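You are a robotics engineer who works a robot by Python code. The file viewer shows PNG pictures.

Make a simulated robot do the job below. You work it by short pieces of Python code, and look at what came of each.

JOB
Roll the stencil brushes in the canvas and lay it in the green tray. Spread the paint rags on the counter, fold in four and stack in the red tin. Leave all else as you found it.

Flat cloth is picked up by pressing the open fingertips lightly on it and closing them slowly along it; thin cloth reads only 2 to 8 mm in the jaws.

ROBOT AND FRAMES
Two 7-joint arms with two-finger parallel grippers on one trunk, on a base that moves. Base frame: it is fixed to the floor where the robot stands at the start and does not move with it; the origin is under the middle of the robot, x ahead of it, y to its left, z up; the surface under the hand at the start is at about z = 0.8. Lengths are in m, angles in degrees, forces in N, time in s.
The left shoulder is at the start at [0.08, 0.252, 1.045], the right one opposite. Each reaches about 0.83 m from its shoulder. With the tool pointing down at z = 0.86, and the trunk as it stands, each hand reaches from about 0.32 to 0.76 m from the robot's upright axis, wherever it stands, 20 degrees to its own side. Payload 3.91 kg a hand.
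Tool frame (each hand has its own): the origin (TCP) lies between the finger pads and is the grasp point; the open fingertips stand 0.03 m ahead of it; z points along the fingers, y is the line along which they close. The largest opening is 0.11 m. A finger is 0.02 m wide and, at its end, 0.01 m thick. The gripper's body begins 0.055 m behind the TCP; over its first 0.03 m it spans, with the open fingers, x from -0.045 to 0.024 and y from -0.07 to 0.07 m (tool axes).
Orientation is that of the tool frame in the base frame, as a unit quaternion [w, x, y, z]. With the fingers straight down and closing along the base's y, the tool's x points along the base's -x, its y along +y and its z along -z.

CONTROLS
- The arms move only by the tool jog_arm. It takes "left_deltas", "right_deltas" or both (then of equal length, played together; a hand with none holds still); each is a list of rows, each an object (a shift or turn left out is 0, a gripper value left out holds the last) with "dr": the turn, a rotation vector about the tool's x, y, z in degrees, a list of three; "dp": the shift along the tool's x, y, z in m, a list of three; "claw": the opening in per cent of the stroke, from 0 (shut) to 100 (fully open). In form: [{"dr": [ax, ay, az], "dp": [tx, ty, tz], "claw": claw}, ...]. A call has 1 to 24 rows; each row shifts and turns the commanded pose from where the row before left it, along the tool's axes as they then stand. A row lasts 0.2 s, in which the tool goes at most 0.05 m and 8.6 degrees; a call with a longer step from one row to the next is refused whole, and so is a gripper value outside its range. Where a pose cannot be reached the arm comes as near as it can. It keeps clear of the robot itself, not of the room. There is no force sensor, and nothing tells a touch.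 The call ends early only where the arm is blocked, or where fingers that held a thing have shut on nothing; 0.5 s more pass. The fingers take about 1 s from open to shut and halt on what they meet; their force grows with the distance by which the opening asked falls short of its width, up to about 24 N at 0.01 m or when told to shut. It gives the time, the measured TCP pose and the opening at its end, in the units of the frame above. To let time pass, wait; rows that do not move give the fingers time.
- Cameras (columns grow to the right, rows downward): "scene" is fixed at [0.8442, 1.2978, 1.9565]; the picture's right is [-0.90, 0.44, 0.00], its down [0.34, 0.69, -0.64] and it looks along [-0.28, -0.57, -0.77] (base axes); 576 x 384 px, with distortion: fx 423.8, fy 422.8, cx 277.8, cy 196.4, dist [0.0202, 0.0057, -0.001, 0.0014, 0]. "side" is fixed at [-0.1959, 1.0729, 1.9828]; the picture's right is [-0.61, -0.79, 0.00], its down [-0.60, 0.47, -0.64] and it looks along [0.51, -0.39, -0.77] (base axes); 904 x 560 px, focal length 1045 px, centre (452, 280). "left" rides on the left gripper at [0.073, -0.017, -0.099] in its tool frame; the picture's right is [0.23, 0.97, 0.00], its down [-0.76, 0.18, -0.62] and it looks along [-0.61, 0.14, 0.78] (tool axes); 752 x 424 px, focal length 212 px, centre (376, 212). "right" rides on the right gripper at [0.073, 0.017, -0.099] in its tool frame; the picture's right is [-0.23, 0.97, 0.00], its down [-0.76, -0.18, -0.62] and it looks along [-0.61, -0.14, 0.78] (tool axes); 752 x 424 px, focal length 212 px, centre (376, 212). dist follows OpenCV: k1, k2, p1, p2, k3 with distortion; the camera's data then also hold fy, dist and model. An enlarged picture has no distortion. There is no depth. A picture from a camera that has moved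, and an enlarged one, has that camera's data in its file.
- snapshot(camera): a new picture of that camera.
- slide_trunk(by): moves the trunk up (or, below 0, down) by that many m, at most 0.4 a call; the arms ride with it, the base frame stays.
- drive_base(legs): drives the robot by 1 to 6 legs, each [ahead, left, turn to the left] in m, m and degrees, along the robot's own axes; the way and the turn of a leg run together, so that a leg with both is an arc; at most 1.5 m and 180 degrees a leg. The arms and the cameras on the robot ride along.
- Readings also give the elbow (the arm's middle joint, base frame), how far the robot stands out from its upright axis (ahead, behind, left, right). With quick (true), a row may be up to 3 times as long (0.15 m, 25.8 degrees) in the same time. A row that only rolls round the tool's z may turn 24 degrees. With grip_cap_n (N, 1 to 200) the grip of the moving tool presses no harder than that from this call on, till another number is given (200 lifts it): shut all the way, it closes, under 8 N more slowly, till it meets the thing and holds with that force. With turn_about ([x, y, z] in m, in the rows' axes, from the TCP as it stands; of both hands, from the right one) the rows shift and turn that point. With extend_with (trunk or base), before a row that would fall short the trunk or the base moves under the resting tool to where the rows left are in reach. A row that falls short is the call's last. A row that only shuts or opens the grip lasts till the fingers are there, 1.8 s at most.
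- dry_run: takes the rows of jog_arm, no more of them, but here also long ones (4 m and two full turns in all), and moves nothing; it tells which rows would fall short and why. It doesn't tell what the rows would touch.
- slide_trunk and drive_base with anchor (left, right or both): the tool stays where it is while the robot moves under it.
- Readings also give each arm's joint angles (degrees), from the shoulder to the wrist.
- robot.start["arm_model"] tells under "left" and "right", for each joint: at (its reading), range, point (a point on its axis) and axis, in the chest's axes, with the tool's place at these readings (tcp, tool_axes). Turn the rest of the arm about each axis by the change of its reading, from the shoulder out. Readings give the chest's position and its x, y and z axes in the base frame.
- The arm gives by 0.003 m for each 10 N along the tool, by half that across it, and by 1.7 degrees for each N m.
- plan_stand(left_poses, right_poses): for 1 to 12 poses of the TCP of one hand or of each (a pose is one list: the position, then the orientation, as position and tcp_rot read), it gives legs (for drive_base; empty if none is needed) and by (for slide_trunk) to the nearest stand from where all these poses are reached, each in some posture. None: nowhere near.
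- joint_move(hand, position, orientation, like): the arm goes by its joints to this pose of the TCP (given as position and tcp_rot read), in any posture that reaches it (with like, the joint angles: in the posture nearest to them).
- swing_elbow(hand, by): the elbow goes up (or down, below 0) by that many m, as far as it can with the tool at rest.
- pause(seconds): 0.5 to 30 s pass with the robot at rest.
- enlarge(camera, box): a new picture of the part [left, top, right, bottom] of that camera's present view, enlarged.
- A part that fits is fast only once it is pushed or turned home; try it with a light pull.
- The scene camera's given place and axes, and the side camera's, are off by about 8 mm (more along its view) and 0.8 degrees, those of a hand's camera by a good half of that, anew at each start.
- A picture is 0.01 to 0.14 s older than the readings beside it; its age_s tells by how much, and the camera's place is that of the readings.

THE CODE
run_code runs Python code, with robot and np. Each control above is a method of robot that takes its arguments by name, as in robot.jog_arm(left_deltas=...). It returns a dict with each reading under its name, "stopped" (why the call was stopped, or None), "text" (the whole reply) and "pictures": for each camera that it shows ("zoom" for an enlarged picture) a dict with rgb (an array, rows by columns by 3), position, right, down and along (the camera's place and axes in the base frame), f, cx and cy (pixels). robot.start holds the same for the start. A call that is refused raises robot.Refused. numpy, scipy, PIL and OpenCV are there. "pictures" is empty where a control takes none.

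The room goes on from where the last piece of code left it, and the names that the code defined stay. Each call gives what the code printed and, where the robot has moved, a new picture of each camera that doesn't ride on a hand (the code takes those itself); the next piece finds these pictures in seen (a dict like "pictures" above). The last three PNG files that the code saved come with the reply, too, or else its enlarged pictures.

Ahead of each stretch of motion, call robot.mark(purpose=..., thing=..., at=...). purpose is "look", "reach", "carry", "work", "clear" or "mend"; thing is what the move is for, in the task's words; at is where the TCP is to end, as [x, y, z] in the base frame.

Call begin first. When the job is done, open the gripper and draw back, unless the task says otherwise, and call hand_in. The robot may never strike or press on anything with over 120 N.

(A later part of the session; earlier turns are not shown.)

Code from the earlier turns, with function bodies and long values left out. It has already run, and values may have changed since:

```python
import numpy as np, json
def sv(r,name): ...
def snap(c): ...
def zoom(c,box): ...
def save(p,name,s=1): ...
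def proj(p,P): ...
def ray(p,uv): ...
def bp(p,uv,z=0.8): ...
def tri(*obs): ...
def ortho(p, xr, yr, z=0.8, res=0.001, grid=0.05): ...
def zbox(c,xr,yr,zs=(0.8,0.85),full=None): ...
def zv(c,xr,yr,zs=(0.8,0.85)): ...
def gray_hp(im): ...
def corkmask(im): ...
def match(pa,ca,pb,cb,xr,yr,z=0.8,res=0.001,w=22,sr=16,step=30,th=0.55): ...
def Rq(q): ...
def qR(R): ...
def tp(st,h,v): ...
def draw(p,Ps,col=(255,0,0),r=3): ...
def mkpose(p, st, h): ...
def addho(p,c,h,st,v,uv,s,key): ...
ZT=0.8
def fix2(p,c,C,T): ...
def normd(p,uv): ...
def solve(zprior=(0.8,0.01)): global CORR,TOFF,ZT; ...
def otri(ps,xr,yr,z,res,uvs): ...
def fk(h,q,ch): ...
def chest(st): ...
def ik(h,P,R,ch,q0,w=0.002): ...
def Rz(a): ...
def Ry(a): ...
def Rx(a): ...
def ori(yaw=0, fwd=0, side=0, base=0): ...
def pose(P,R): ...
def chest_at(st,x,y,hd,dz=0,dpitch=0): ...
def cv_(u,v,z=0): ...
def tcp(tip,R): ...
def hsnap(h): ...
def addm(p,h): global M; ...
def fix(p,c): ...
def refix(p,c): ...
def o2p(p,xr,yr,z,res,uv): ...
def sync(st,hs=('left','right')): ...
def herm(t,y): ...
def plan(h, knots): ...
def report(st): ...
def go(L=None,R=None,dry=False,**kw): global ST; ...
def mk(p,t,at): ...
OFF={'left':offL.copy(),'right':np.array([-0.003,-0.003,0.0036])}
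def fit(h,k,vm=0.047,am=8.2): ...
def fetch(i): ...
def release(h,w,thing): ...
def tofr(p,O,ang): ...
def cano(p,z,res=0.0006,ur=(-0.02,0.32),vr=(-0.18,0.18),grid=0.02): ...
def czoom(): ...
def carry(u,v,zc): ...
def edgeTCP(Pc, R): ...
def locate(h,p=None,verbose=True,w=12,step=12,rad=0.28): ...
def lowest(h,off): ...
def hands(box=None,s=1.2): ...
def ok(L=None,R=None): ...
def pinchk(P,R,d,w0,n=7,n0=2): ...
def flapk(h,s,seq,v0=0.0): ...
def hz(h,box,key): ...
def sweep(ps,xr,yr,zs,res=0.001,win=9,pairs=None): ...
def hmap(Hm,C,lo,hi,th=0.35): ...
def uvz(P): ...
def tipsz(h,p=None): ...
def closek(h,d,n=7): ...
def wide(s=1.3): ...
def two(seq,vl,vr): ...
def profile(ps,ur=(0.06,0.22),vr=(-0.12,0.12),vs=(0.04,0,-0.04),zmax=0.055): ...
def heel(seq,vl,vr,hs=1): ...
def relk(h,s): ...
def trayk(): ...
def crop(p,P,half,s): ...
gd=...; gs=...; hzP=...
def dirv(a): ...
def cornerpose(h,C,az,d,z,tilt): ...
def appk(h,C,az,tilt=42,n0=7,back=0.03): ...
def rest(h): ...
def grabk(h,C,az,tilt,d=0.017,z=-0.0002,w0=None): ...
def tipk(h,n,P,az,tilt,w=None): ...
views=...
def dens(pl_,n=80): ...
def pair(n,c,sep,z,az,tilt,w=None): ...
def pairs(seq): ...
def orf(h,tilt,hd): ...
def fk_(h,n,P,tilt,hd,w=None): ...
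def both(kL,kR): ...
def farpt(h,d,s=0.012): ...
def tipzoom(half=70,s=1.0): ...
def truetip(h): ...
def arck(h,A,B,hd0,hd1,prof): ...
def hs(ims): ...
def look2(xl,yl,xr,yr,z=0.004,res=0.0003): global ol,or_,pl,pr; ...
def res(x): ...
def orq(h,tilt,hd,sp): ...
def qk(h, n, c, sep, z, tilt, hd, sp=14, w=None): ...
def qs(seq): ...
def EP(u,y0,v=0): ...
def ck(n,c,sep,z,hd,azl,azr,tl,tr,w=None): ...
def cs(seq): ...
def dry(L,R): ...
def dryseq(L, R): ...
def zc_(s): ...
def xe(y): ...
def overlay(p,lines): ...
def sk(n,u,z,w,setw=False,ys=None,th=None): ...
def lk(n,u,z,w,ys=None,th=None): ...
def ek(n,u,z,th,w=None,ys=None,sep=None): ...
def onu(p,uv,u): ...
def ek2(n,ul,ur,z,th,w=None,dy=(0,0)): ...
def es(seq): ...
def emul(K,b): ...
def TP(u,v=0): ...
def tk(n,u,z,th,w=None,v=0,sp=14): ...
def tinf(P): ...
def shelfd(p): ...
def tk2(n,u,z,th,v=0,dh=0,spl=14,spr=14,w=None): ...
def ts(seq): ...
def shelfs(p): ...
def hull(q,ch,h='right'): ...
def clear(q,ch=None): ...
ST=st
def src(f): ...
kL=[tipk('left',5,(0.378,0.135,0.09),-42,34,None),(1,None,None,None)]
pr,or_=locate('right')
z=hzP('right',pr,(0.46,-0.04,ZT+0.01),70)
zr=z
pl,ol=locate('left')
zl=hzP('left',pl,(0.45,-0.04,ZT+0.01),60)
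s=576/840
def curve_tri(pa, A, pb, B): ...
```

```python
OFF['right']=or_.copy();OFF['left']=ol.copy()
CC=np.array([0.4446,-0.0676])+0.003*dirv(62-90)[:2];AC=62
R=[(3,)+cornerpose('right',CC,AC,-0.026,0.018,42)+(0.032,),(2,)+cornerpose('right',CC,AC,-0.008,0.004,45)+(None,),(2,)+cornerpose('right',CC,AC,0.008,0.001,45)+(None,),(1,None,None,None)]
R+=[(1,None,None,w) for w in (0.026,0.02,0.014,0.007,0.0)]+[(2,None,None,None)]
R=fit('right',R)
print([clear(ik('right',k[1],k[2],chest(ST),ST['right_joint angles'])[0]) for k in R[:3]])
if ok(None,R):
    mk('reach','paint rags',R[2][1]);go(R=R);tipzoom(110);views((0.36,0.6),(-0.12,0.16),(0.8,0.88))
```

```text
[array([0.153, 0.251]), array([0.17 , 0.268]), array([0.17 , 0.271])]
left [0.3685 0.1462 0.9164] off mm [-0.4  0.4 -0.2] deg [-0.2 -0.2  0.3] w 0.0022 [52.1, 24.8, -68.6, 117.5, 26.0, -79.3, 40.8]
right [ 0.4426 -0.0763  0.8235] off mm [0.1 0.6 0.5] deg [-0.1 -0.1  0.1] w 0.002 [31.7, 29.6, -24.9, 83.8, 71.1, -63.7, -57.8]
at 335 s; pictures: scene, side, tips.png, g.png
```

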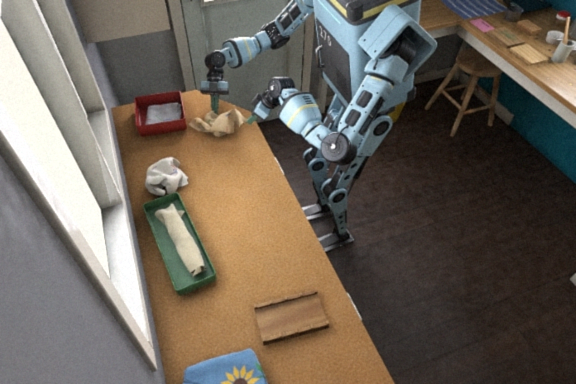

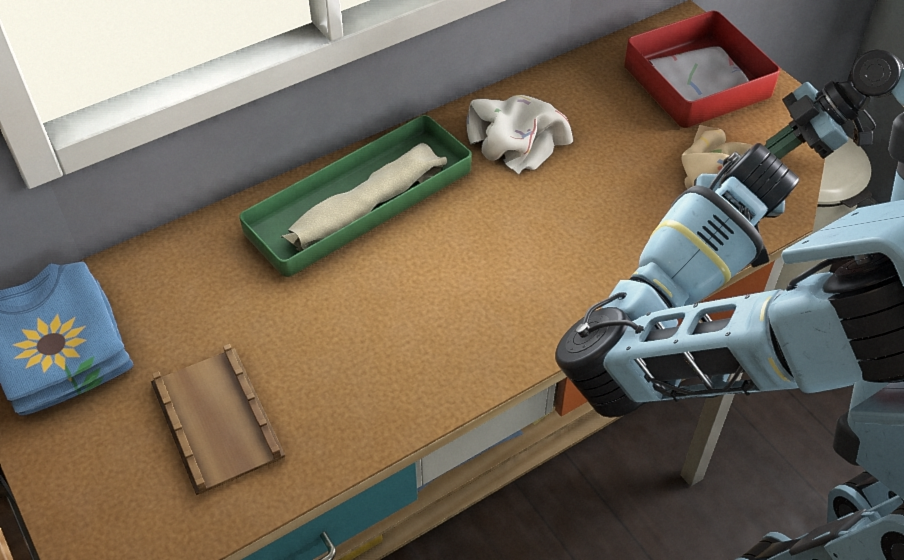

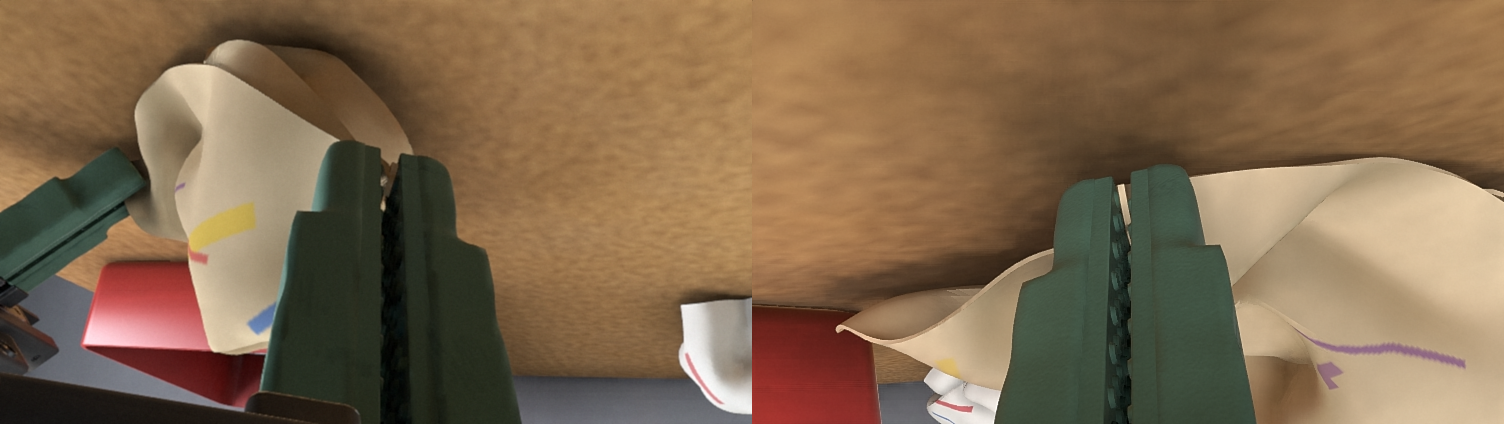

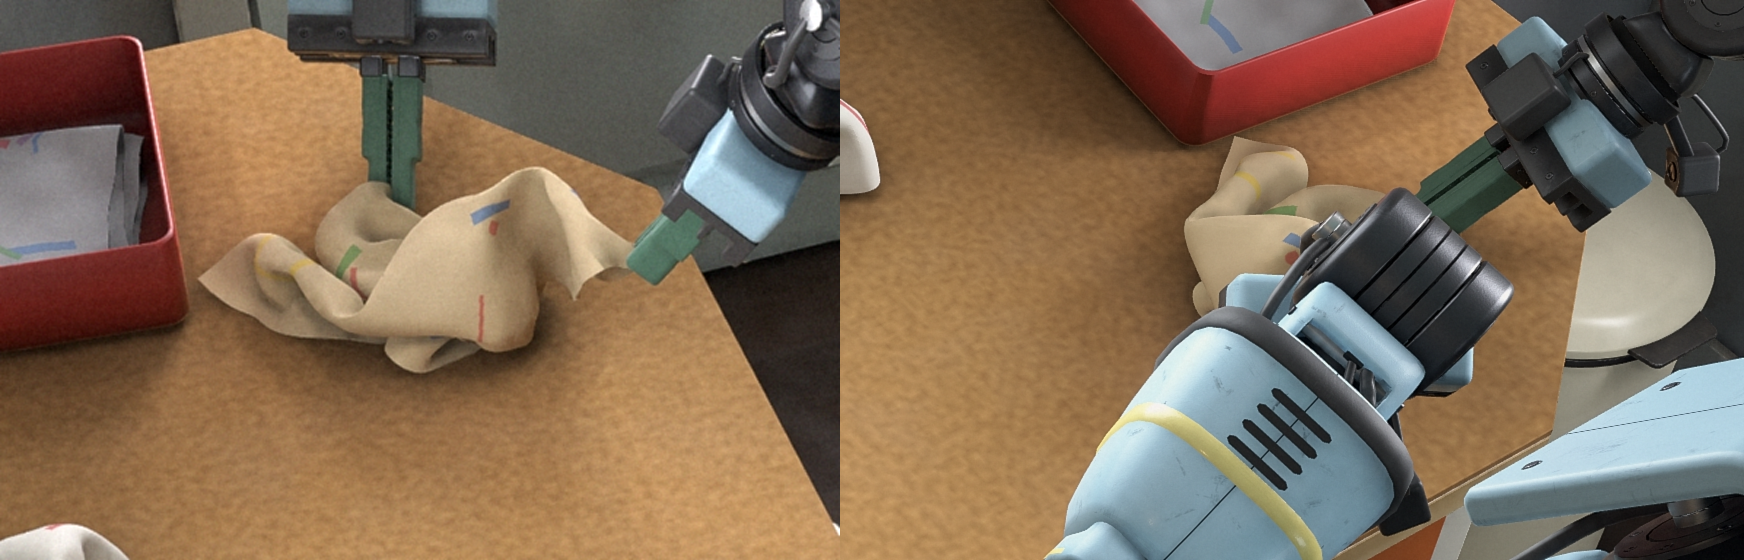

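```python
L,R=cs([(4,(0.43,0.065),0.215,0.125,5,46,52,34,38),(4,(0.49,0.135),0.228,0.24,-2,42,44,32,32),(4,(0.575,0.20),0.236,0.30,-5,38,38,30,30)])
print([k[0] for k in L],[clear(ik('right',k[1],k[2],chest(ST),ST['right_joint angles'])[0]) for k in R[:3]])
if dry(L,R):
    mk('work','paint rags',L[-1][1]);go(L=L,R=R);views((0.48,0.68),(0.05,0.35),(0.8,1.11));hands()
```

```text
[4, 4, 4] [array([0.144, 0.212]), array([0.181, 0.243]), array([0.206, 0.287])]
12 every row is in reach
left [0.5774 0.3272 1.1297] off mm [-0.1  0.2  0.8] deg [-0.2 -0.1  0.1] w 0.0022 [80.4, 36.1, -47.4, 88.6, 68.2, -87.6, 3.2]
right [0.5496 0.0728 1.1197] off mm [-0.7  1.  -0. ] deg [-0.1 -0.2  0.2] w 0.002 [74.3, 7.4, -37.6, 83.4, 43.2, -98.0, 7.2]
at 338 s; pictures: scene, side, g.png, hands.png
```

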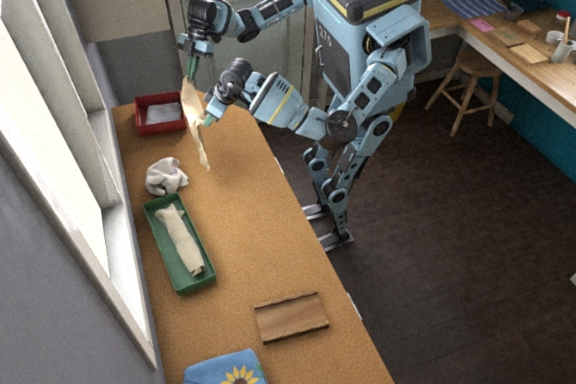

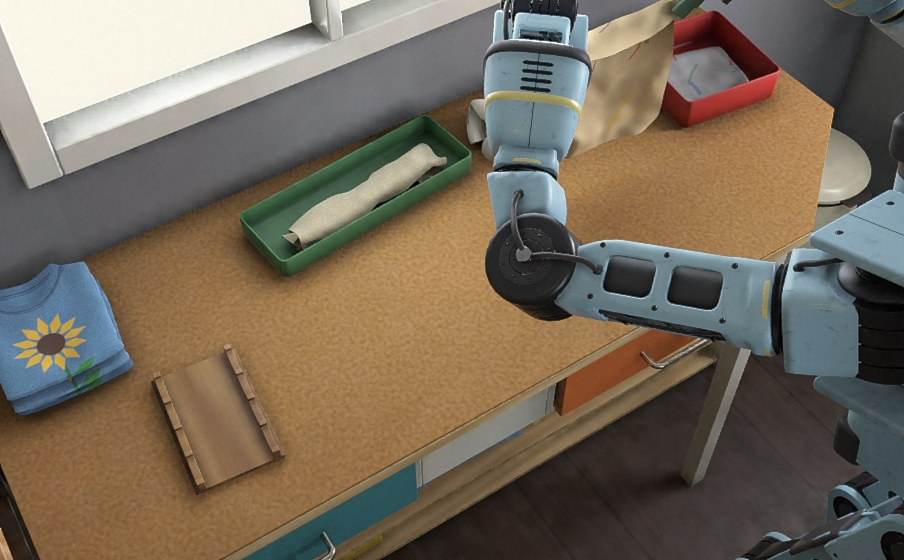

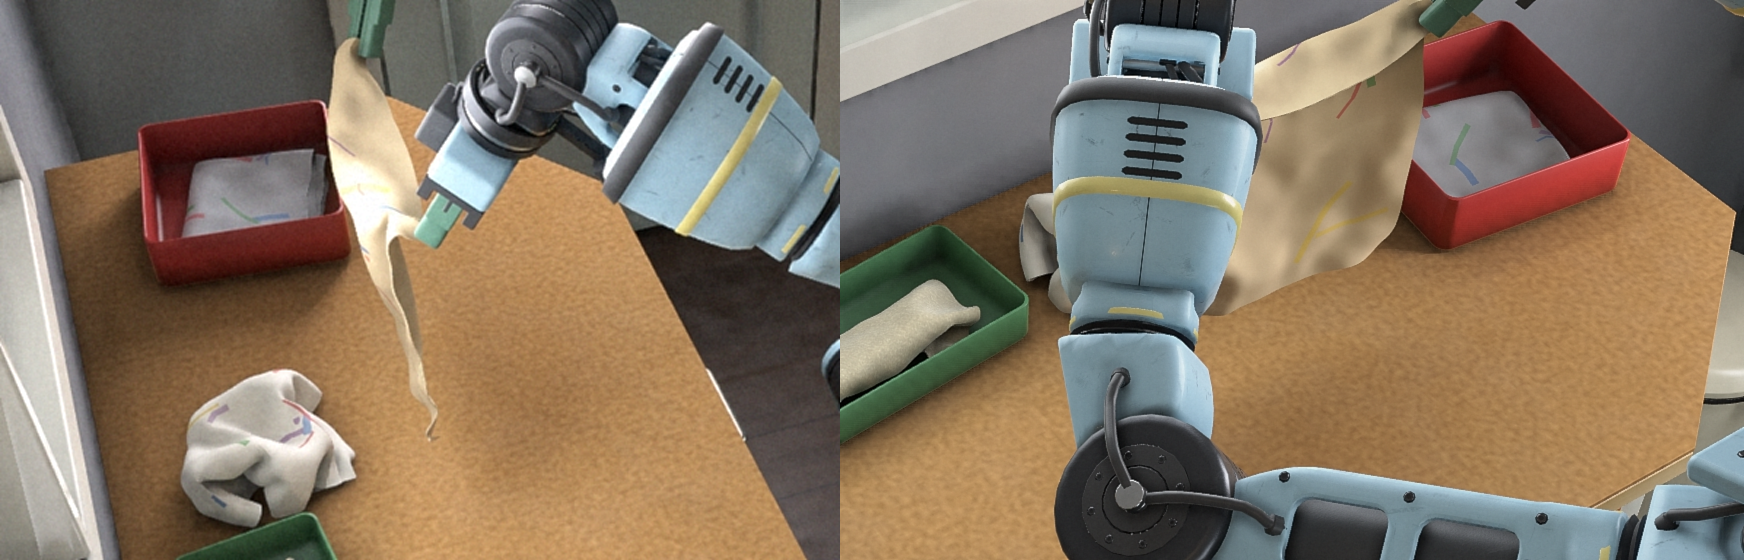

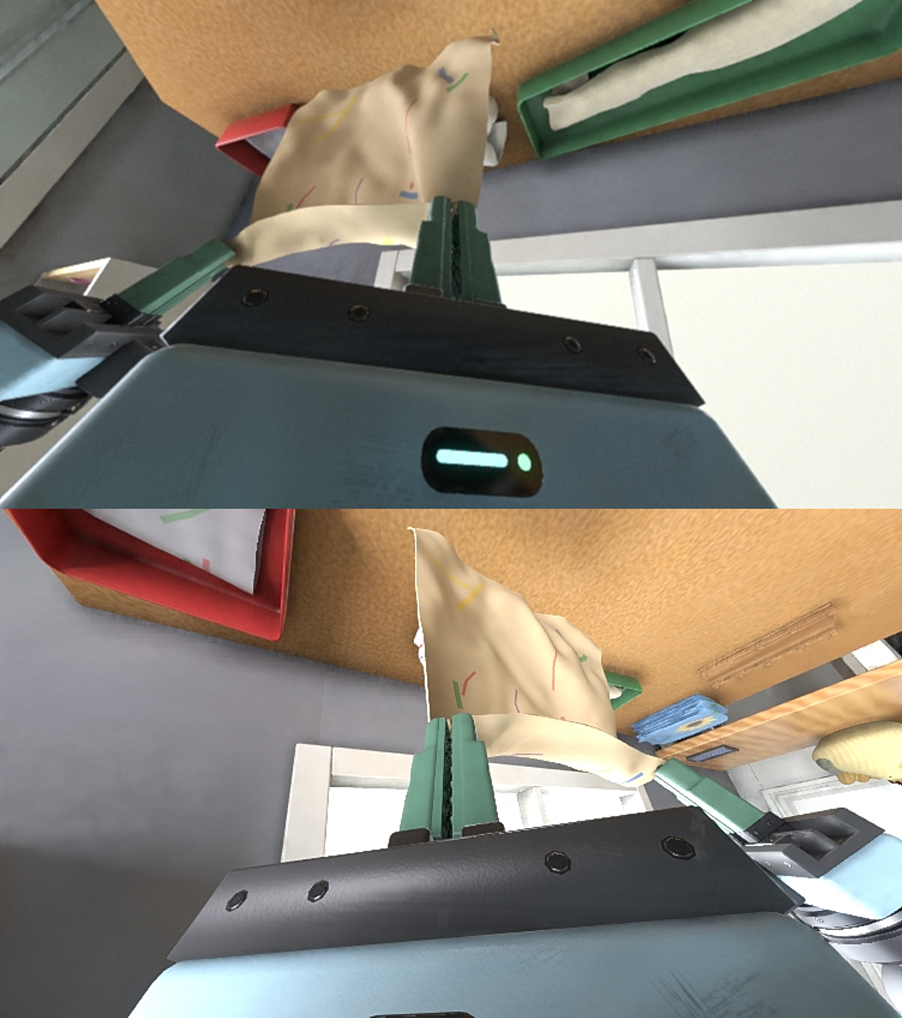

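```python
pl,ol=locate('left');pr,or_=locate('right')
a=hz('left',[160,0,480,240],pl['key']);b=hz('right',[300,0,620,240],pr['key'])
save(hs([a['rgb'],b['rgb']]),'a',1.25)
print(a['rgb'].shape,b['rgb'].shape)
print(tri((gs,(432*s,440*s)),(pl,(497/1.2,40/1.2))))
print(truetip('left'),truetip('right'))
```

```text
left n 202 tip offset mm [-1.4  1.8 -4.7] rot [ 0.45 -0.44 -0.22] sd [1.6 0.9 0.9] rms 0.17
right n 424 tip offset mm [-1.6  0.4  5.3] rot [ 0.08  0.12 -0.05] sd [0.3 0.4 0.3] rms 0.15
(424, 752, 3) (424, 752, 3)
(array([0.61760061, 0.32518408, 0.89250822]), [0.0002, 0.0002])
[0.58518825 0.31771396 1.10204847] [0.56404878 0.08342529 1.10117238]
at 340 s; pictures: a.png
```

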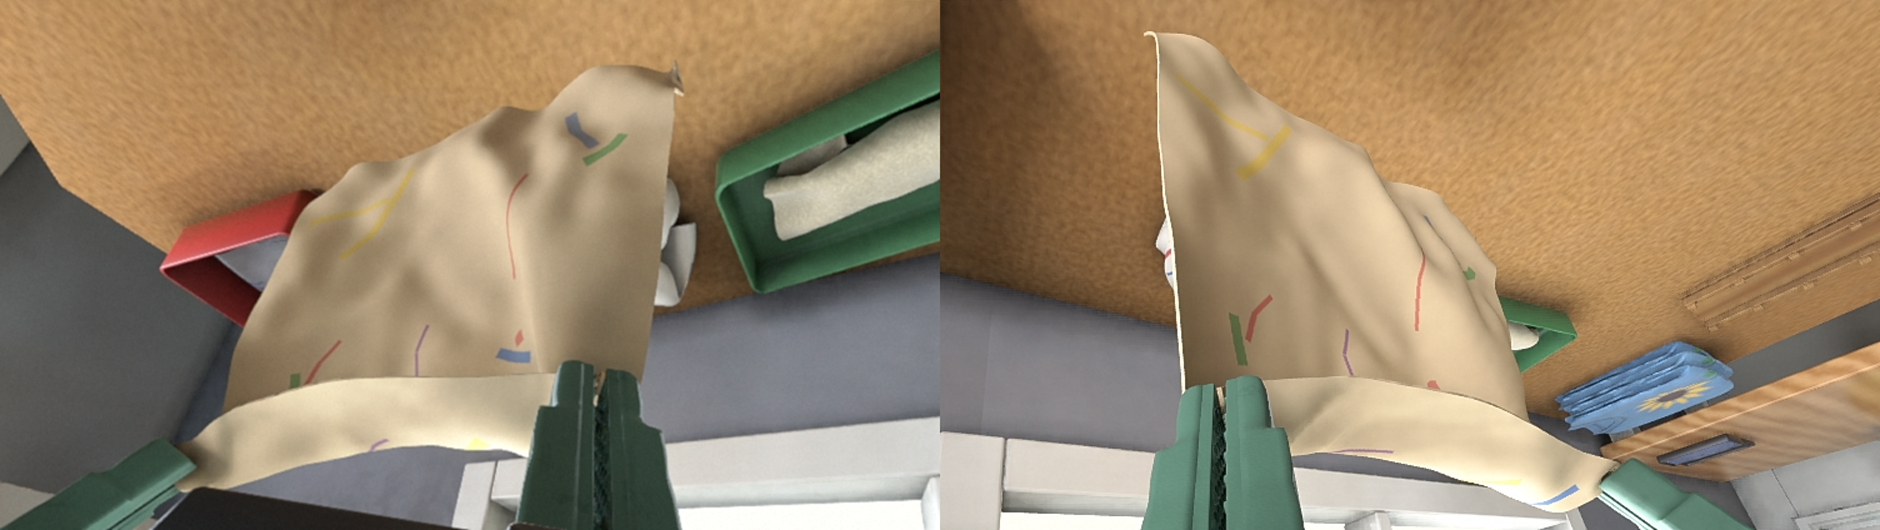

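```python
k_=1.25
print(tri((a,(312/k_,202/k_)),(b,((1147-940)/k_,34/k_))))
print(tri((a,(683/k_,93/k_)),(b,((1497-940)/k_,268/k_))))
A_=np.array([(195,455),(225,412),(260,396),(330,381),(400,376),(480,375),(555,373)])/k_
B_=(np.array([(1268,385),(1350,377),(1420,385),(1480,402),(1530,422),(1570,448),(1600,460)])-[940,0])/k_
curve_tri(a,[tuple(x) for x in A_[1:]],b,B_)
print('features')
print(tri((a,(378/k_,443/k_)),(b,((1338-940)/k_,451/k_))))
views((0.54,0.64),(0.05,0.35),(1.02,1.12))
```

```text
(array([0.56827583, 0.06861592, 0.89589043]), [0.0009, 0.0009])
(array([0.60843696, 0.33287875, 0.92791828]), [0.0004, 0.0004])
(np.float64(180.0), np.float64(329.6)) [340. 303.] [0.5547 0.1303 0.2832] 0.0
(np.float64(208.0), np.float64(316.8)) [382. 308.] [0.5572 0.1575 0.2797] 0.0012
(np.float64(264.0), np.float64(304.8)) [382. 308.] [0.5741 0.1778 0.2665] 0.001
(np.float64(320.0), np.float64(300.8)) [332. 302.] [0.607  0.1757 0.2425] 0.0
(np.float64(384.0), np.float64(300.0)) [491. 350.] [0.5825 0.2701 0.2806] 0.0
(np.float64(444.0), np.float64(298.4)) [507. 360.] [0.5908 0.2986 0.2818] 0.0
features
(array([0.61449865, 0.16220047, 1.08009131]), [0.0015, 0.0015])
at 340 s; pictures: g.png
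```

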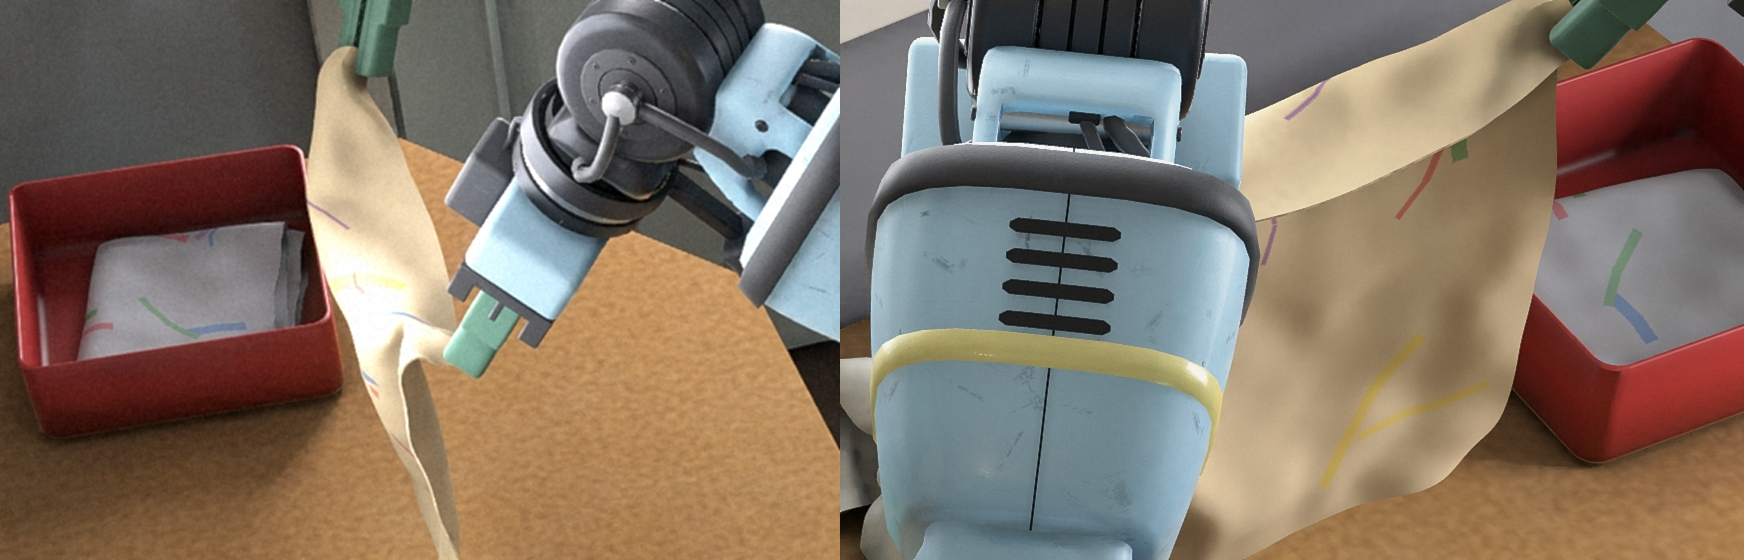

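```python
OFF['left']=np.array([-0.003,0.001,-0.002]);OFF['right']=np.array([0.0,0.001,0.0055])
L,R=cs([(3,(0.618,0.197),0.244,0.238,-5,38,38,32,32),(2,(0.594,0.199),0.246,0.20,-5,38,38,32,32),(4,(0.505,0.207),0.247,0.118,-5,40,40,34,34),(4,(0.415,0.215),0.247,0.045,-5,42,42,36,36),(4,(0.368,0.219),0.247,0.016,-5,42,42,38,38)])
print([k[0] for k in L])
if dry(L,R):
    mk('work','paint rags',L[-1][1]);go(L=L,R=R);views((0.33,0.66),(0.05,0.38),(0.8,0.83));hands()
```

```text
[3, 2, 4, 4, 4]
17 every row is in reach
left [0.3696 0.3552 0.8437] off mm [0.4 0.7 0.9] deg [-0.3 -0.   0. ] w 0.0022 [28.4, 58.2, -52.1, 119.4, 38.1, -43.6, 15.2]
right [0.342  0.084  0.8359] off mm [-0.5  0.1  0.6] deg [-0.2 -0.   0.2] w 0.002 [23.8, 24.6, -48.1, 114.9, 18.2, -66.0, 12.3]
at 344 s; pictures: scene, side, g.png, hands.png
```

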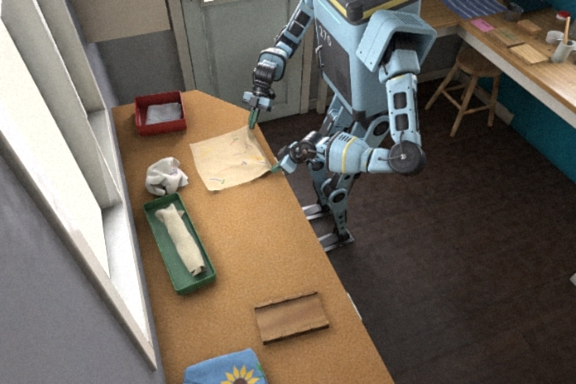

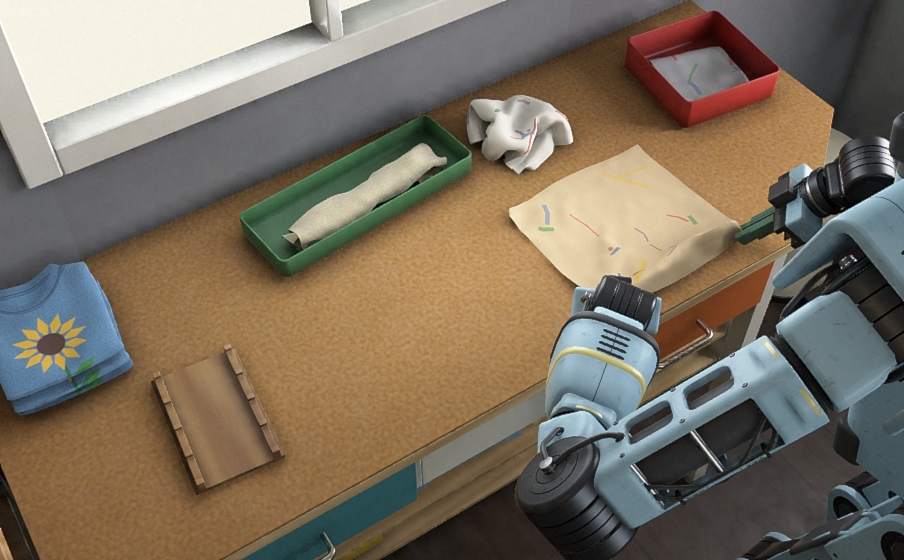

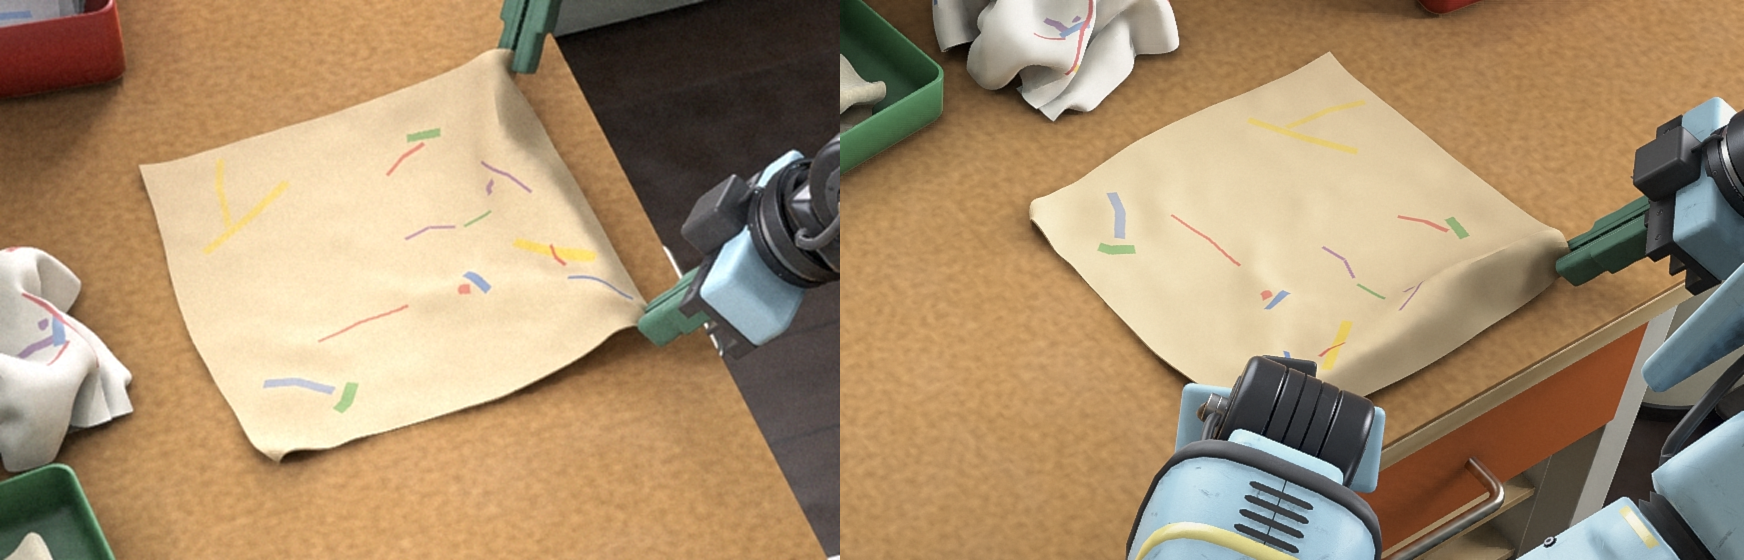

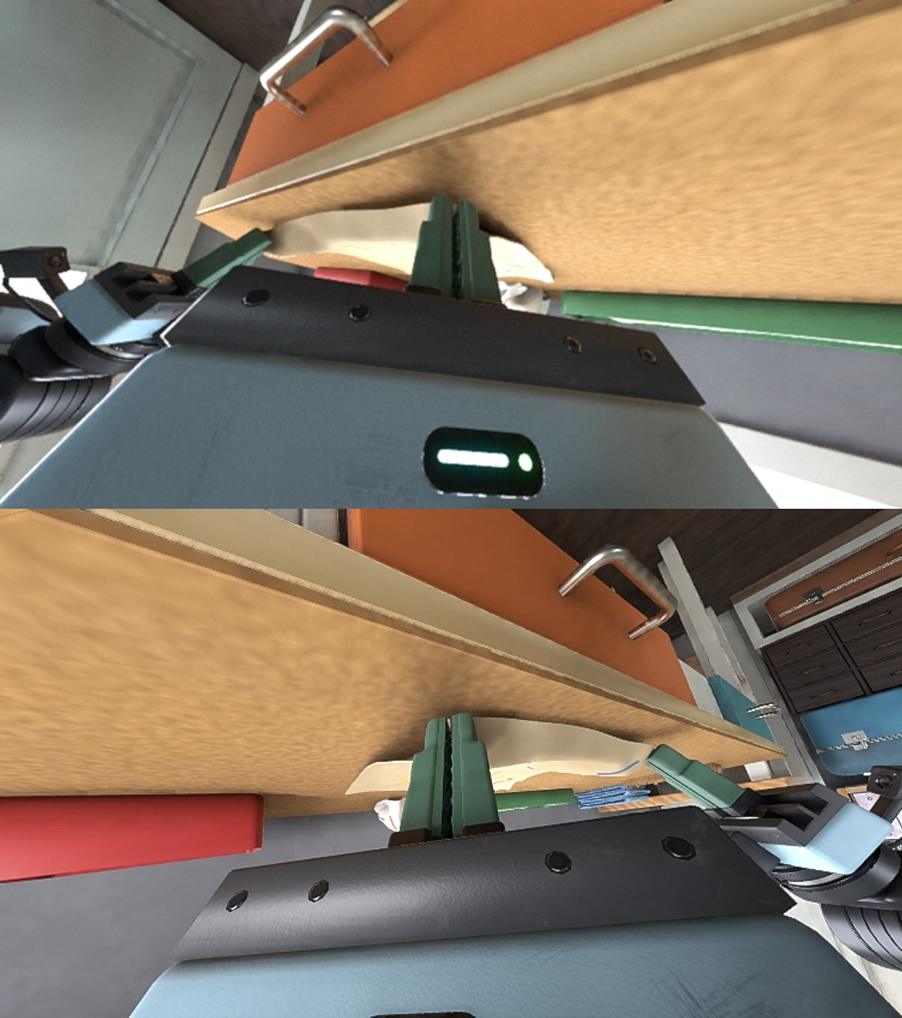

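```python
L,R=cs([(1,(0.366,0.219),0.249,0.013,-5,42,42,38,38),(3,(0.366,0.219),0.249,0.014,-5,42,42,38,38,0.028),(2,(0.356,0.220),0.266,0.024,-5,43,43,38,38)])
if dry(L,R):
    mk('clear','paint rags',L[-1][1]);go(L=L,R=R);views((0.33,0.66),(0.05,0.38),(0.8,0.83))
    look2((0.33,0.45),(0.29,0.41),(0.31,0.43),(0.03,0.15),z=0.002,res=0.0002);tipzoom(100)
```

```text
6 every row is in reach
left [0.3581 0.3655 0.8509] off mm [-0.1  0.3  0.1] deg [-0.1 -0.1  0.3] w 0.0286 [27.1, 61.5, -51.6, 122.0, 38.8, -42.3, 15.2]
right [0.3289 0.0756 0.8439] off mm [-1.   0.5  0.6] deg [-0.2  0.   0.2] w 0.0275 [22.6, 27.0, -47.6, 118.5, 19.2, -66.7, 12.0]
left n 247 tip offset mm [-4.6 -0.1 -0.8] rot [ 0.06  0.03 -1.  ] sd [0.3 0.4 0.3] rms 0.12
right n 104 tip offset mm [ 3.  -0.6  5.5] rot [-0.19  0.13 -0.21] sd [0.3 0.3 0.3] rms 0.14
at 347 s; pictures: scene, side, g.png, o2.png, tips.png
```

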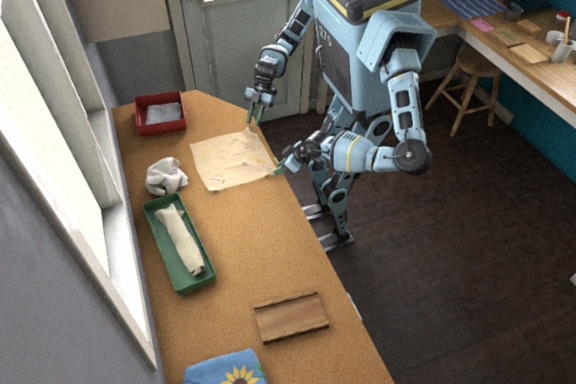

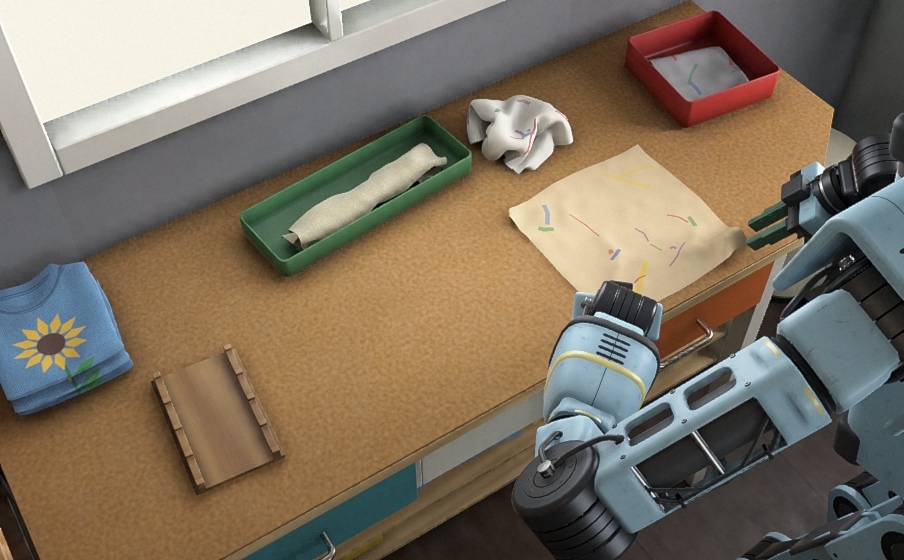

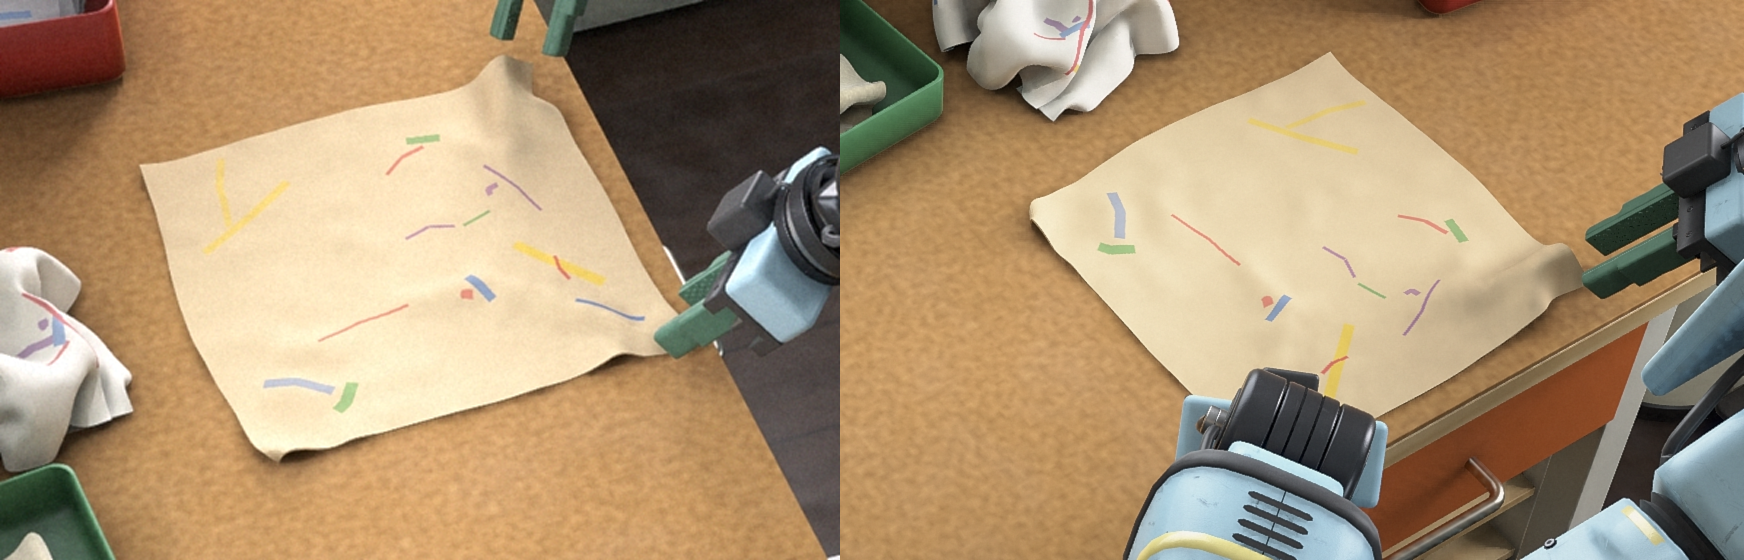

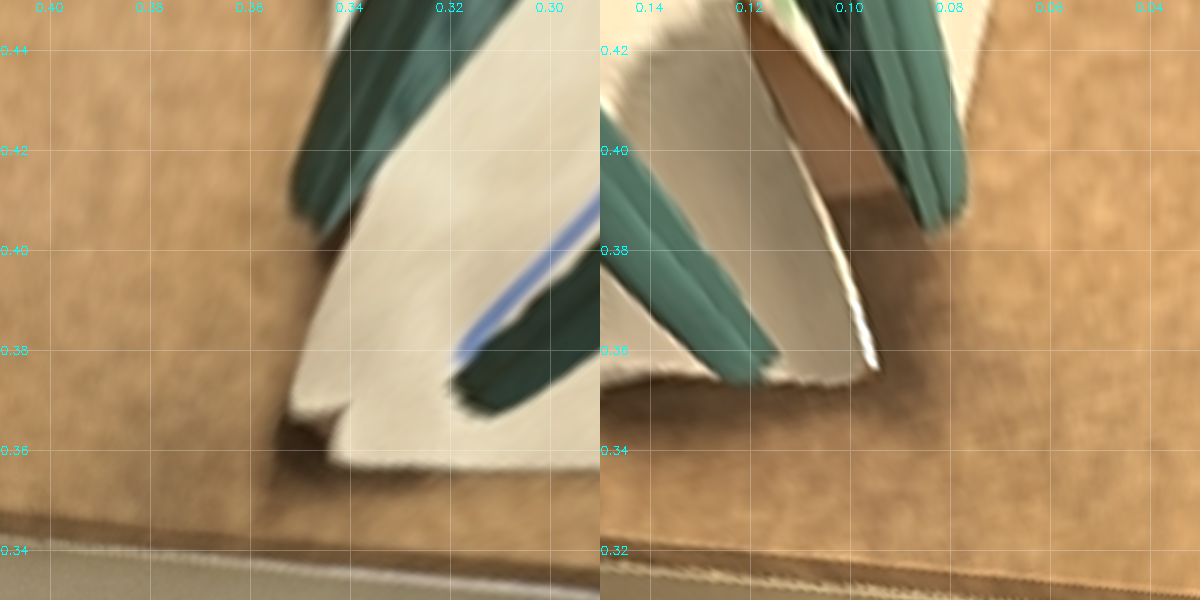

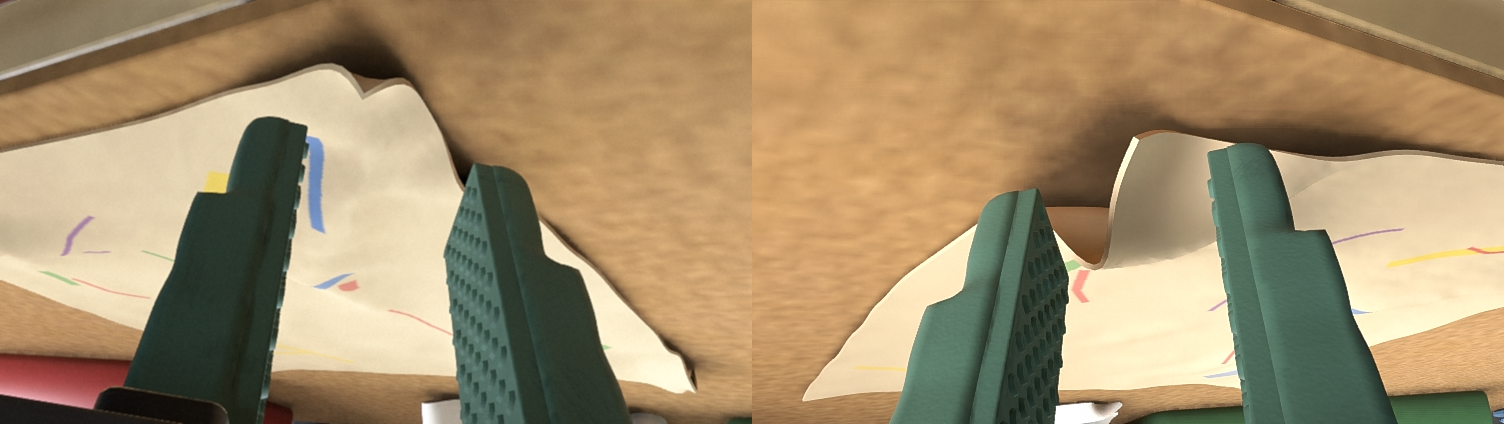

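```python
OFF['left']=ol.copy();OFF['right']=or_.copy()
print('farR',tri((gs,(139*s,164*s)),(gd,(1330-840,52))))
print('farL',tri((gs,(280*s,462*s)),(gd,(1031-840,219))))
zl=hzP('left',pl,(0.365,0.335,ZT+0.005),50);zr=hzP('right',pr,(0.365,0.10,ZT+0.01),50)
zl2=hzP('left',pl,(0.365,0.10,ZT+0.01),45);zr2=hzP('right',pr,(0.365,0.335,ZT+0.005),45)
save(np.vstack([hs([zl['rgb'],zr['rgb']]),hs([zr2['rgb'],zl2['rgb']])]),'a')
g1=zv('scene',(0.34,0.42),(0.06,0.14),(0.8,0.83));g2=zv('side',(0.34,0.42),(0.06,0.14),(0.8,0.83));g3=zv('scene',(0.34,0.42),(0.30,0.38),(0.8,0.83))
save(hs([g1['rgb'],g2['rgb'],g3['rgb']]),'b');print(g1['rgb'].shape,g2['rgb'].shape)
```

```text
farR (array([0.60437343, 0.06087873, 0.80611254]), [0.0005, 0.0005])
farL (array([0.61217665, 0.32945992, 0.8053911 ]), [0.0014, 0.0014])
(384, 576, 3) (560, 904, 3)
at 347 s; pictures: a.png
```

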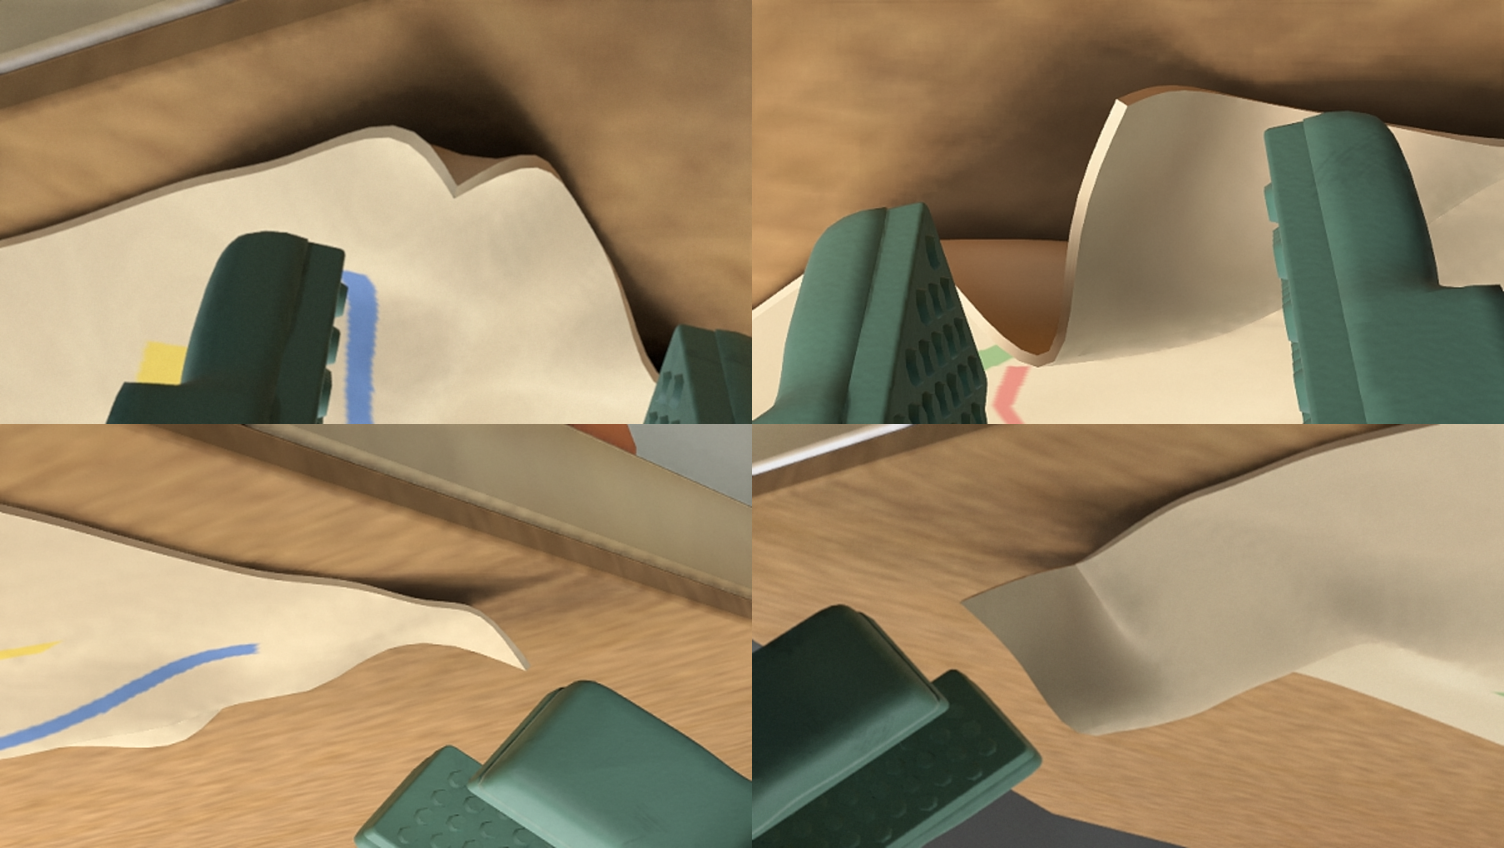

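```python
print('B',tri((zl,(456,195)),(zr2,(528,669-424))))
print('B2',tri((zl,(392,128)),(zr2,(470,606-424))))
print('C',tri((zr,(1119-752,101)),(zl2,(963-752,601-424))))
print('hump',tri((zr,(1040-752,364)),(zl2,(1085-752,735-424))))
print('C2',tri((zr,(1230-752,92)),(zl2,(1080-752,563-424))))
print(truetip('left'),truetip('right'),ST['robot x, y, heading'])
```

```text
B (array([0.35523356, 0.35408198, 0.81404865]), [0.0001, 0.0001])
B2 (array([0.35592271, 0.34382147, 0.80408591]), [0.0003, 0.0003])
C (array([0.34388752, 0.0869495 , 0.81099114]), [0.0001, 0.0001])
hump (array([0.36670038, 0.08778093, 0.82743654]), [0.0001, 0.0001])
C2 (array([0.35325771, 0.10585905, 0.80286399]), [0.0001, 0.0001])
[0.36601219 0.35168086 0.8265563 ] [0.34638612 0.08629635 0.82568377] [-0.0328, 0.1737, -5.4]
at 347 s; pictures: none, as the robot has not moved
```

```python
CB=np.array([0.354,0.355]);AB=-48
CC=np.array([0.344,0.087])+0.003*dirv(44-90)[:2];AC=44
ws=(0.025,0.02,0.015,0.008,0.0)
L=[(2,)+cornerpose('left',CB,AB,0.015,0.005,40)+(None,),(2,)+cornerpose('left',CB,AB,0.018,0.0,40)+(None,),(1,None,None,None)]+[(1,None,None,w) for w in (0.0235,0.019,0.0145,0.008,0.0)]+[(2,None,None,None)]
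R=[(2,)+cornerpose('right',CC,AC,-0.001,0.005,42)+(0.032,),(2,)+cornerpose('right',CC,AC,0.009,0.001,42)+(None,),(1,None,None,None)]+[(1,None,None,w) for w in (0.026,0.02,0.014,0.007,0.0)]+[(2,None,None,None)]
if dry(L,R):
    mk('reach','paint rags',L[1][1]);go(L=L,R=R);tipzoom(100);views((0.33,0.66),(0.05,0.38),(0.8,0.83))
```

```text
12 every row is in reach
left [0.3629 0.351  0.8321] off mm [0.1 0.6 0.7] deg [-0.2 -0.1 -0. ] w 0.0031 [26.0, 57.7, -52.2, 118.5, 35.7, -39.6, 14.6]
right [0.3393 0.0831 0.826 ] off mm [-1.2  0.1  0.3] deg [ 0.1 -0.1  0.1] w 0.002 [23.7, 28.3, -49.1, 113.1, 24.4, -56.1, 5.0]
at 351 s; pictures: scene, side, tips.png, g.png
```

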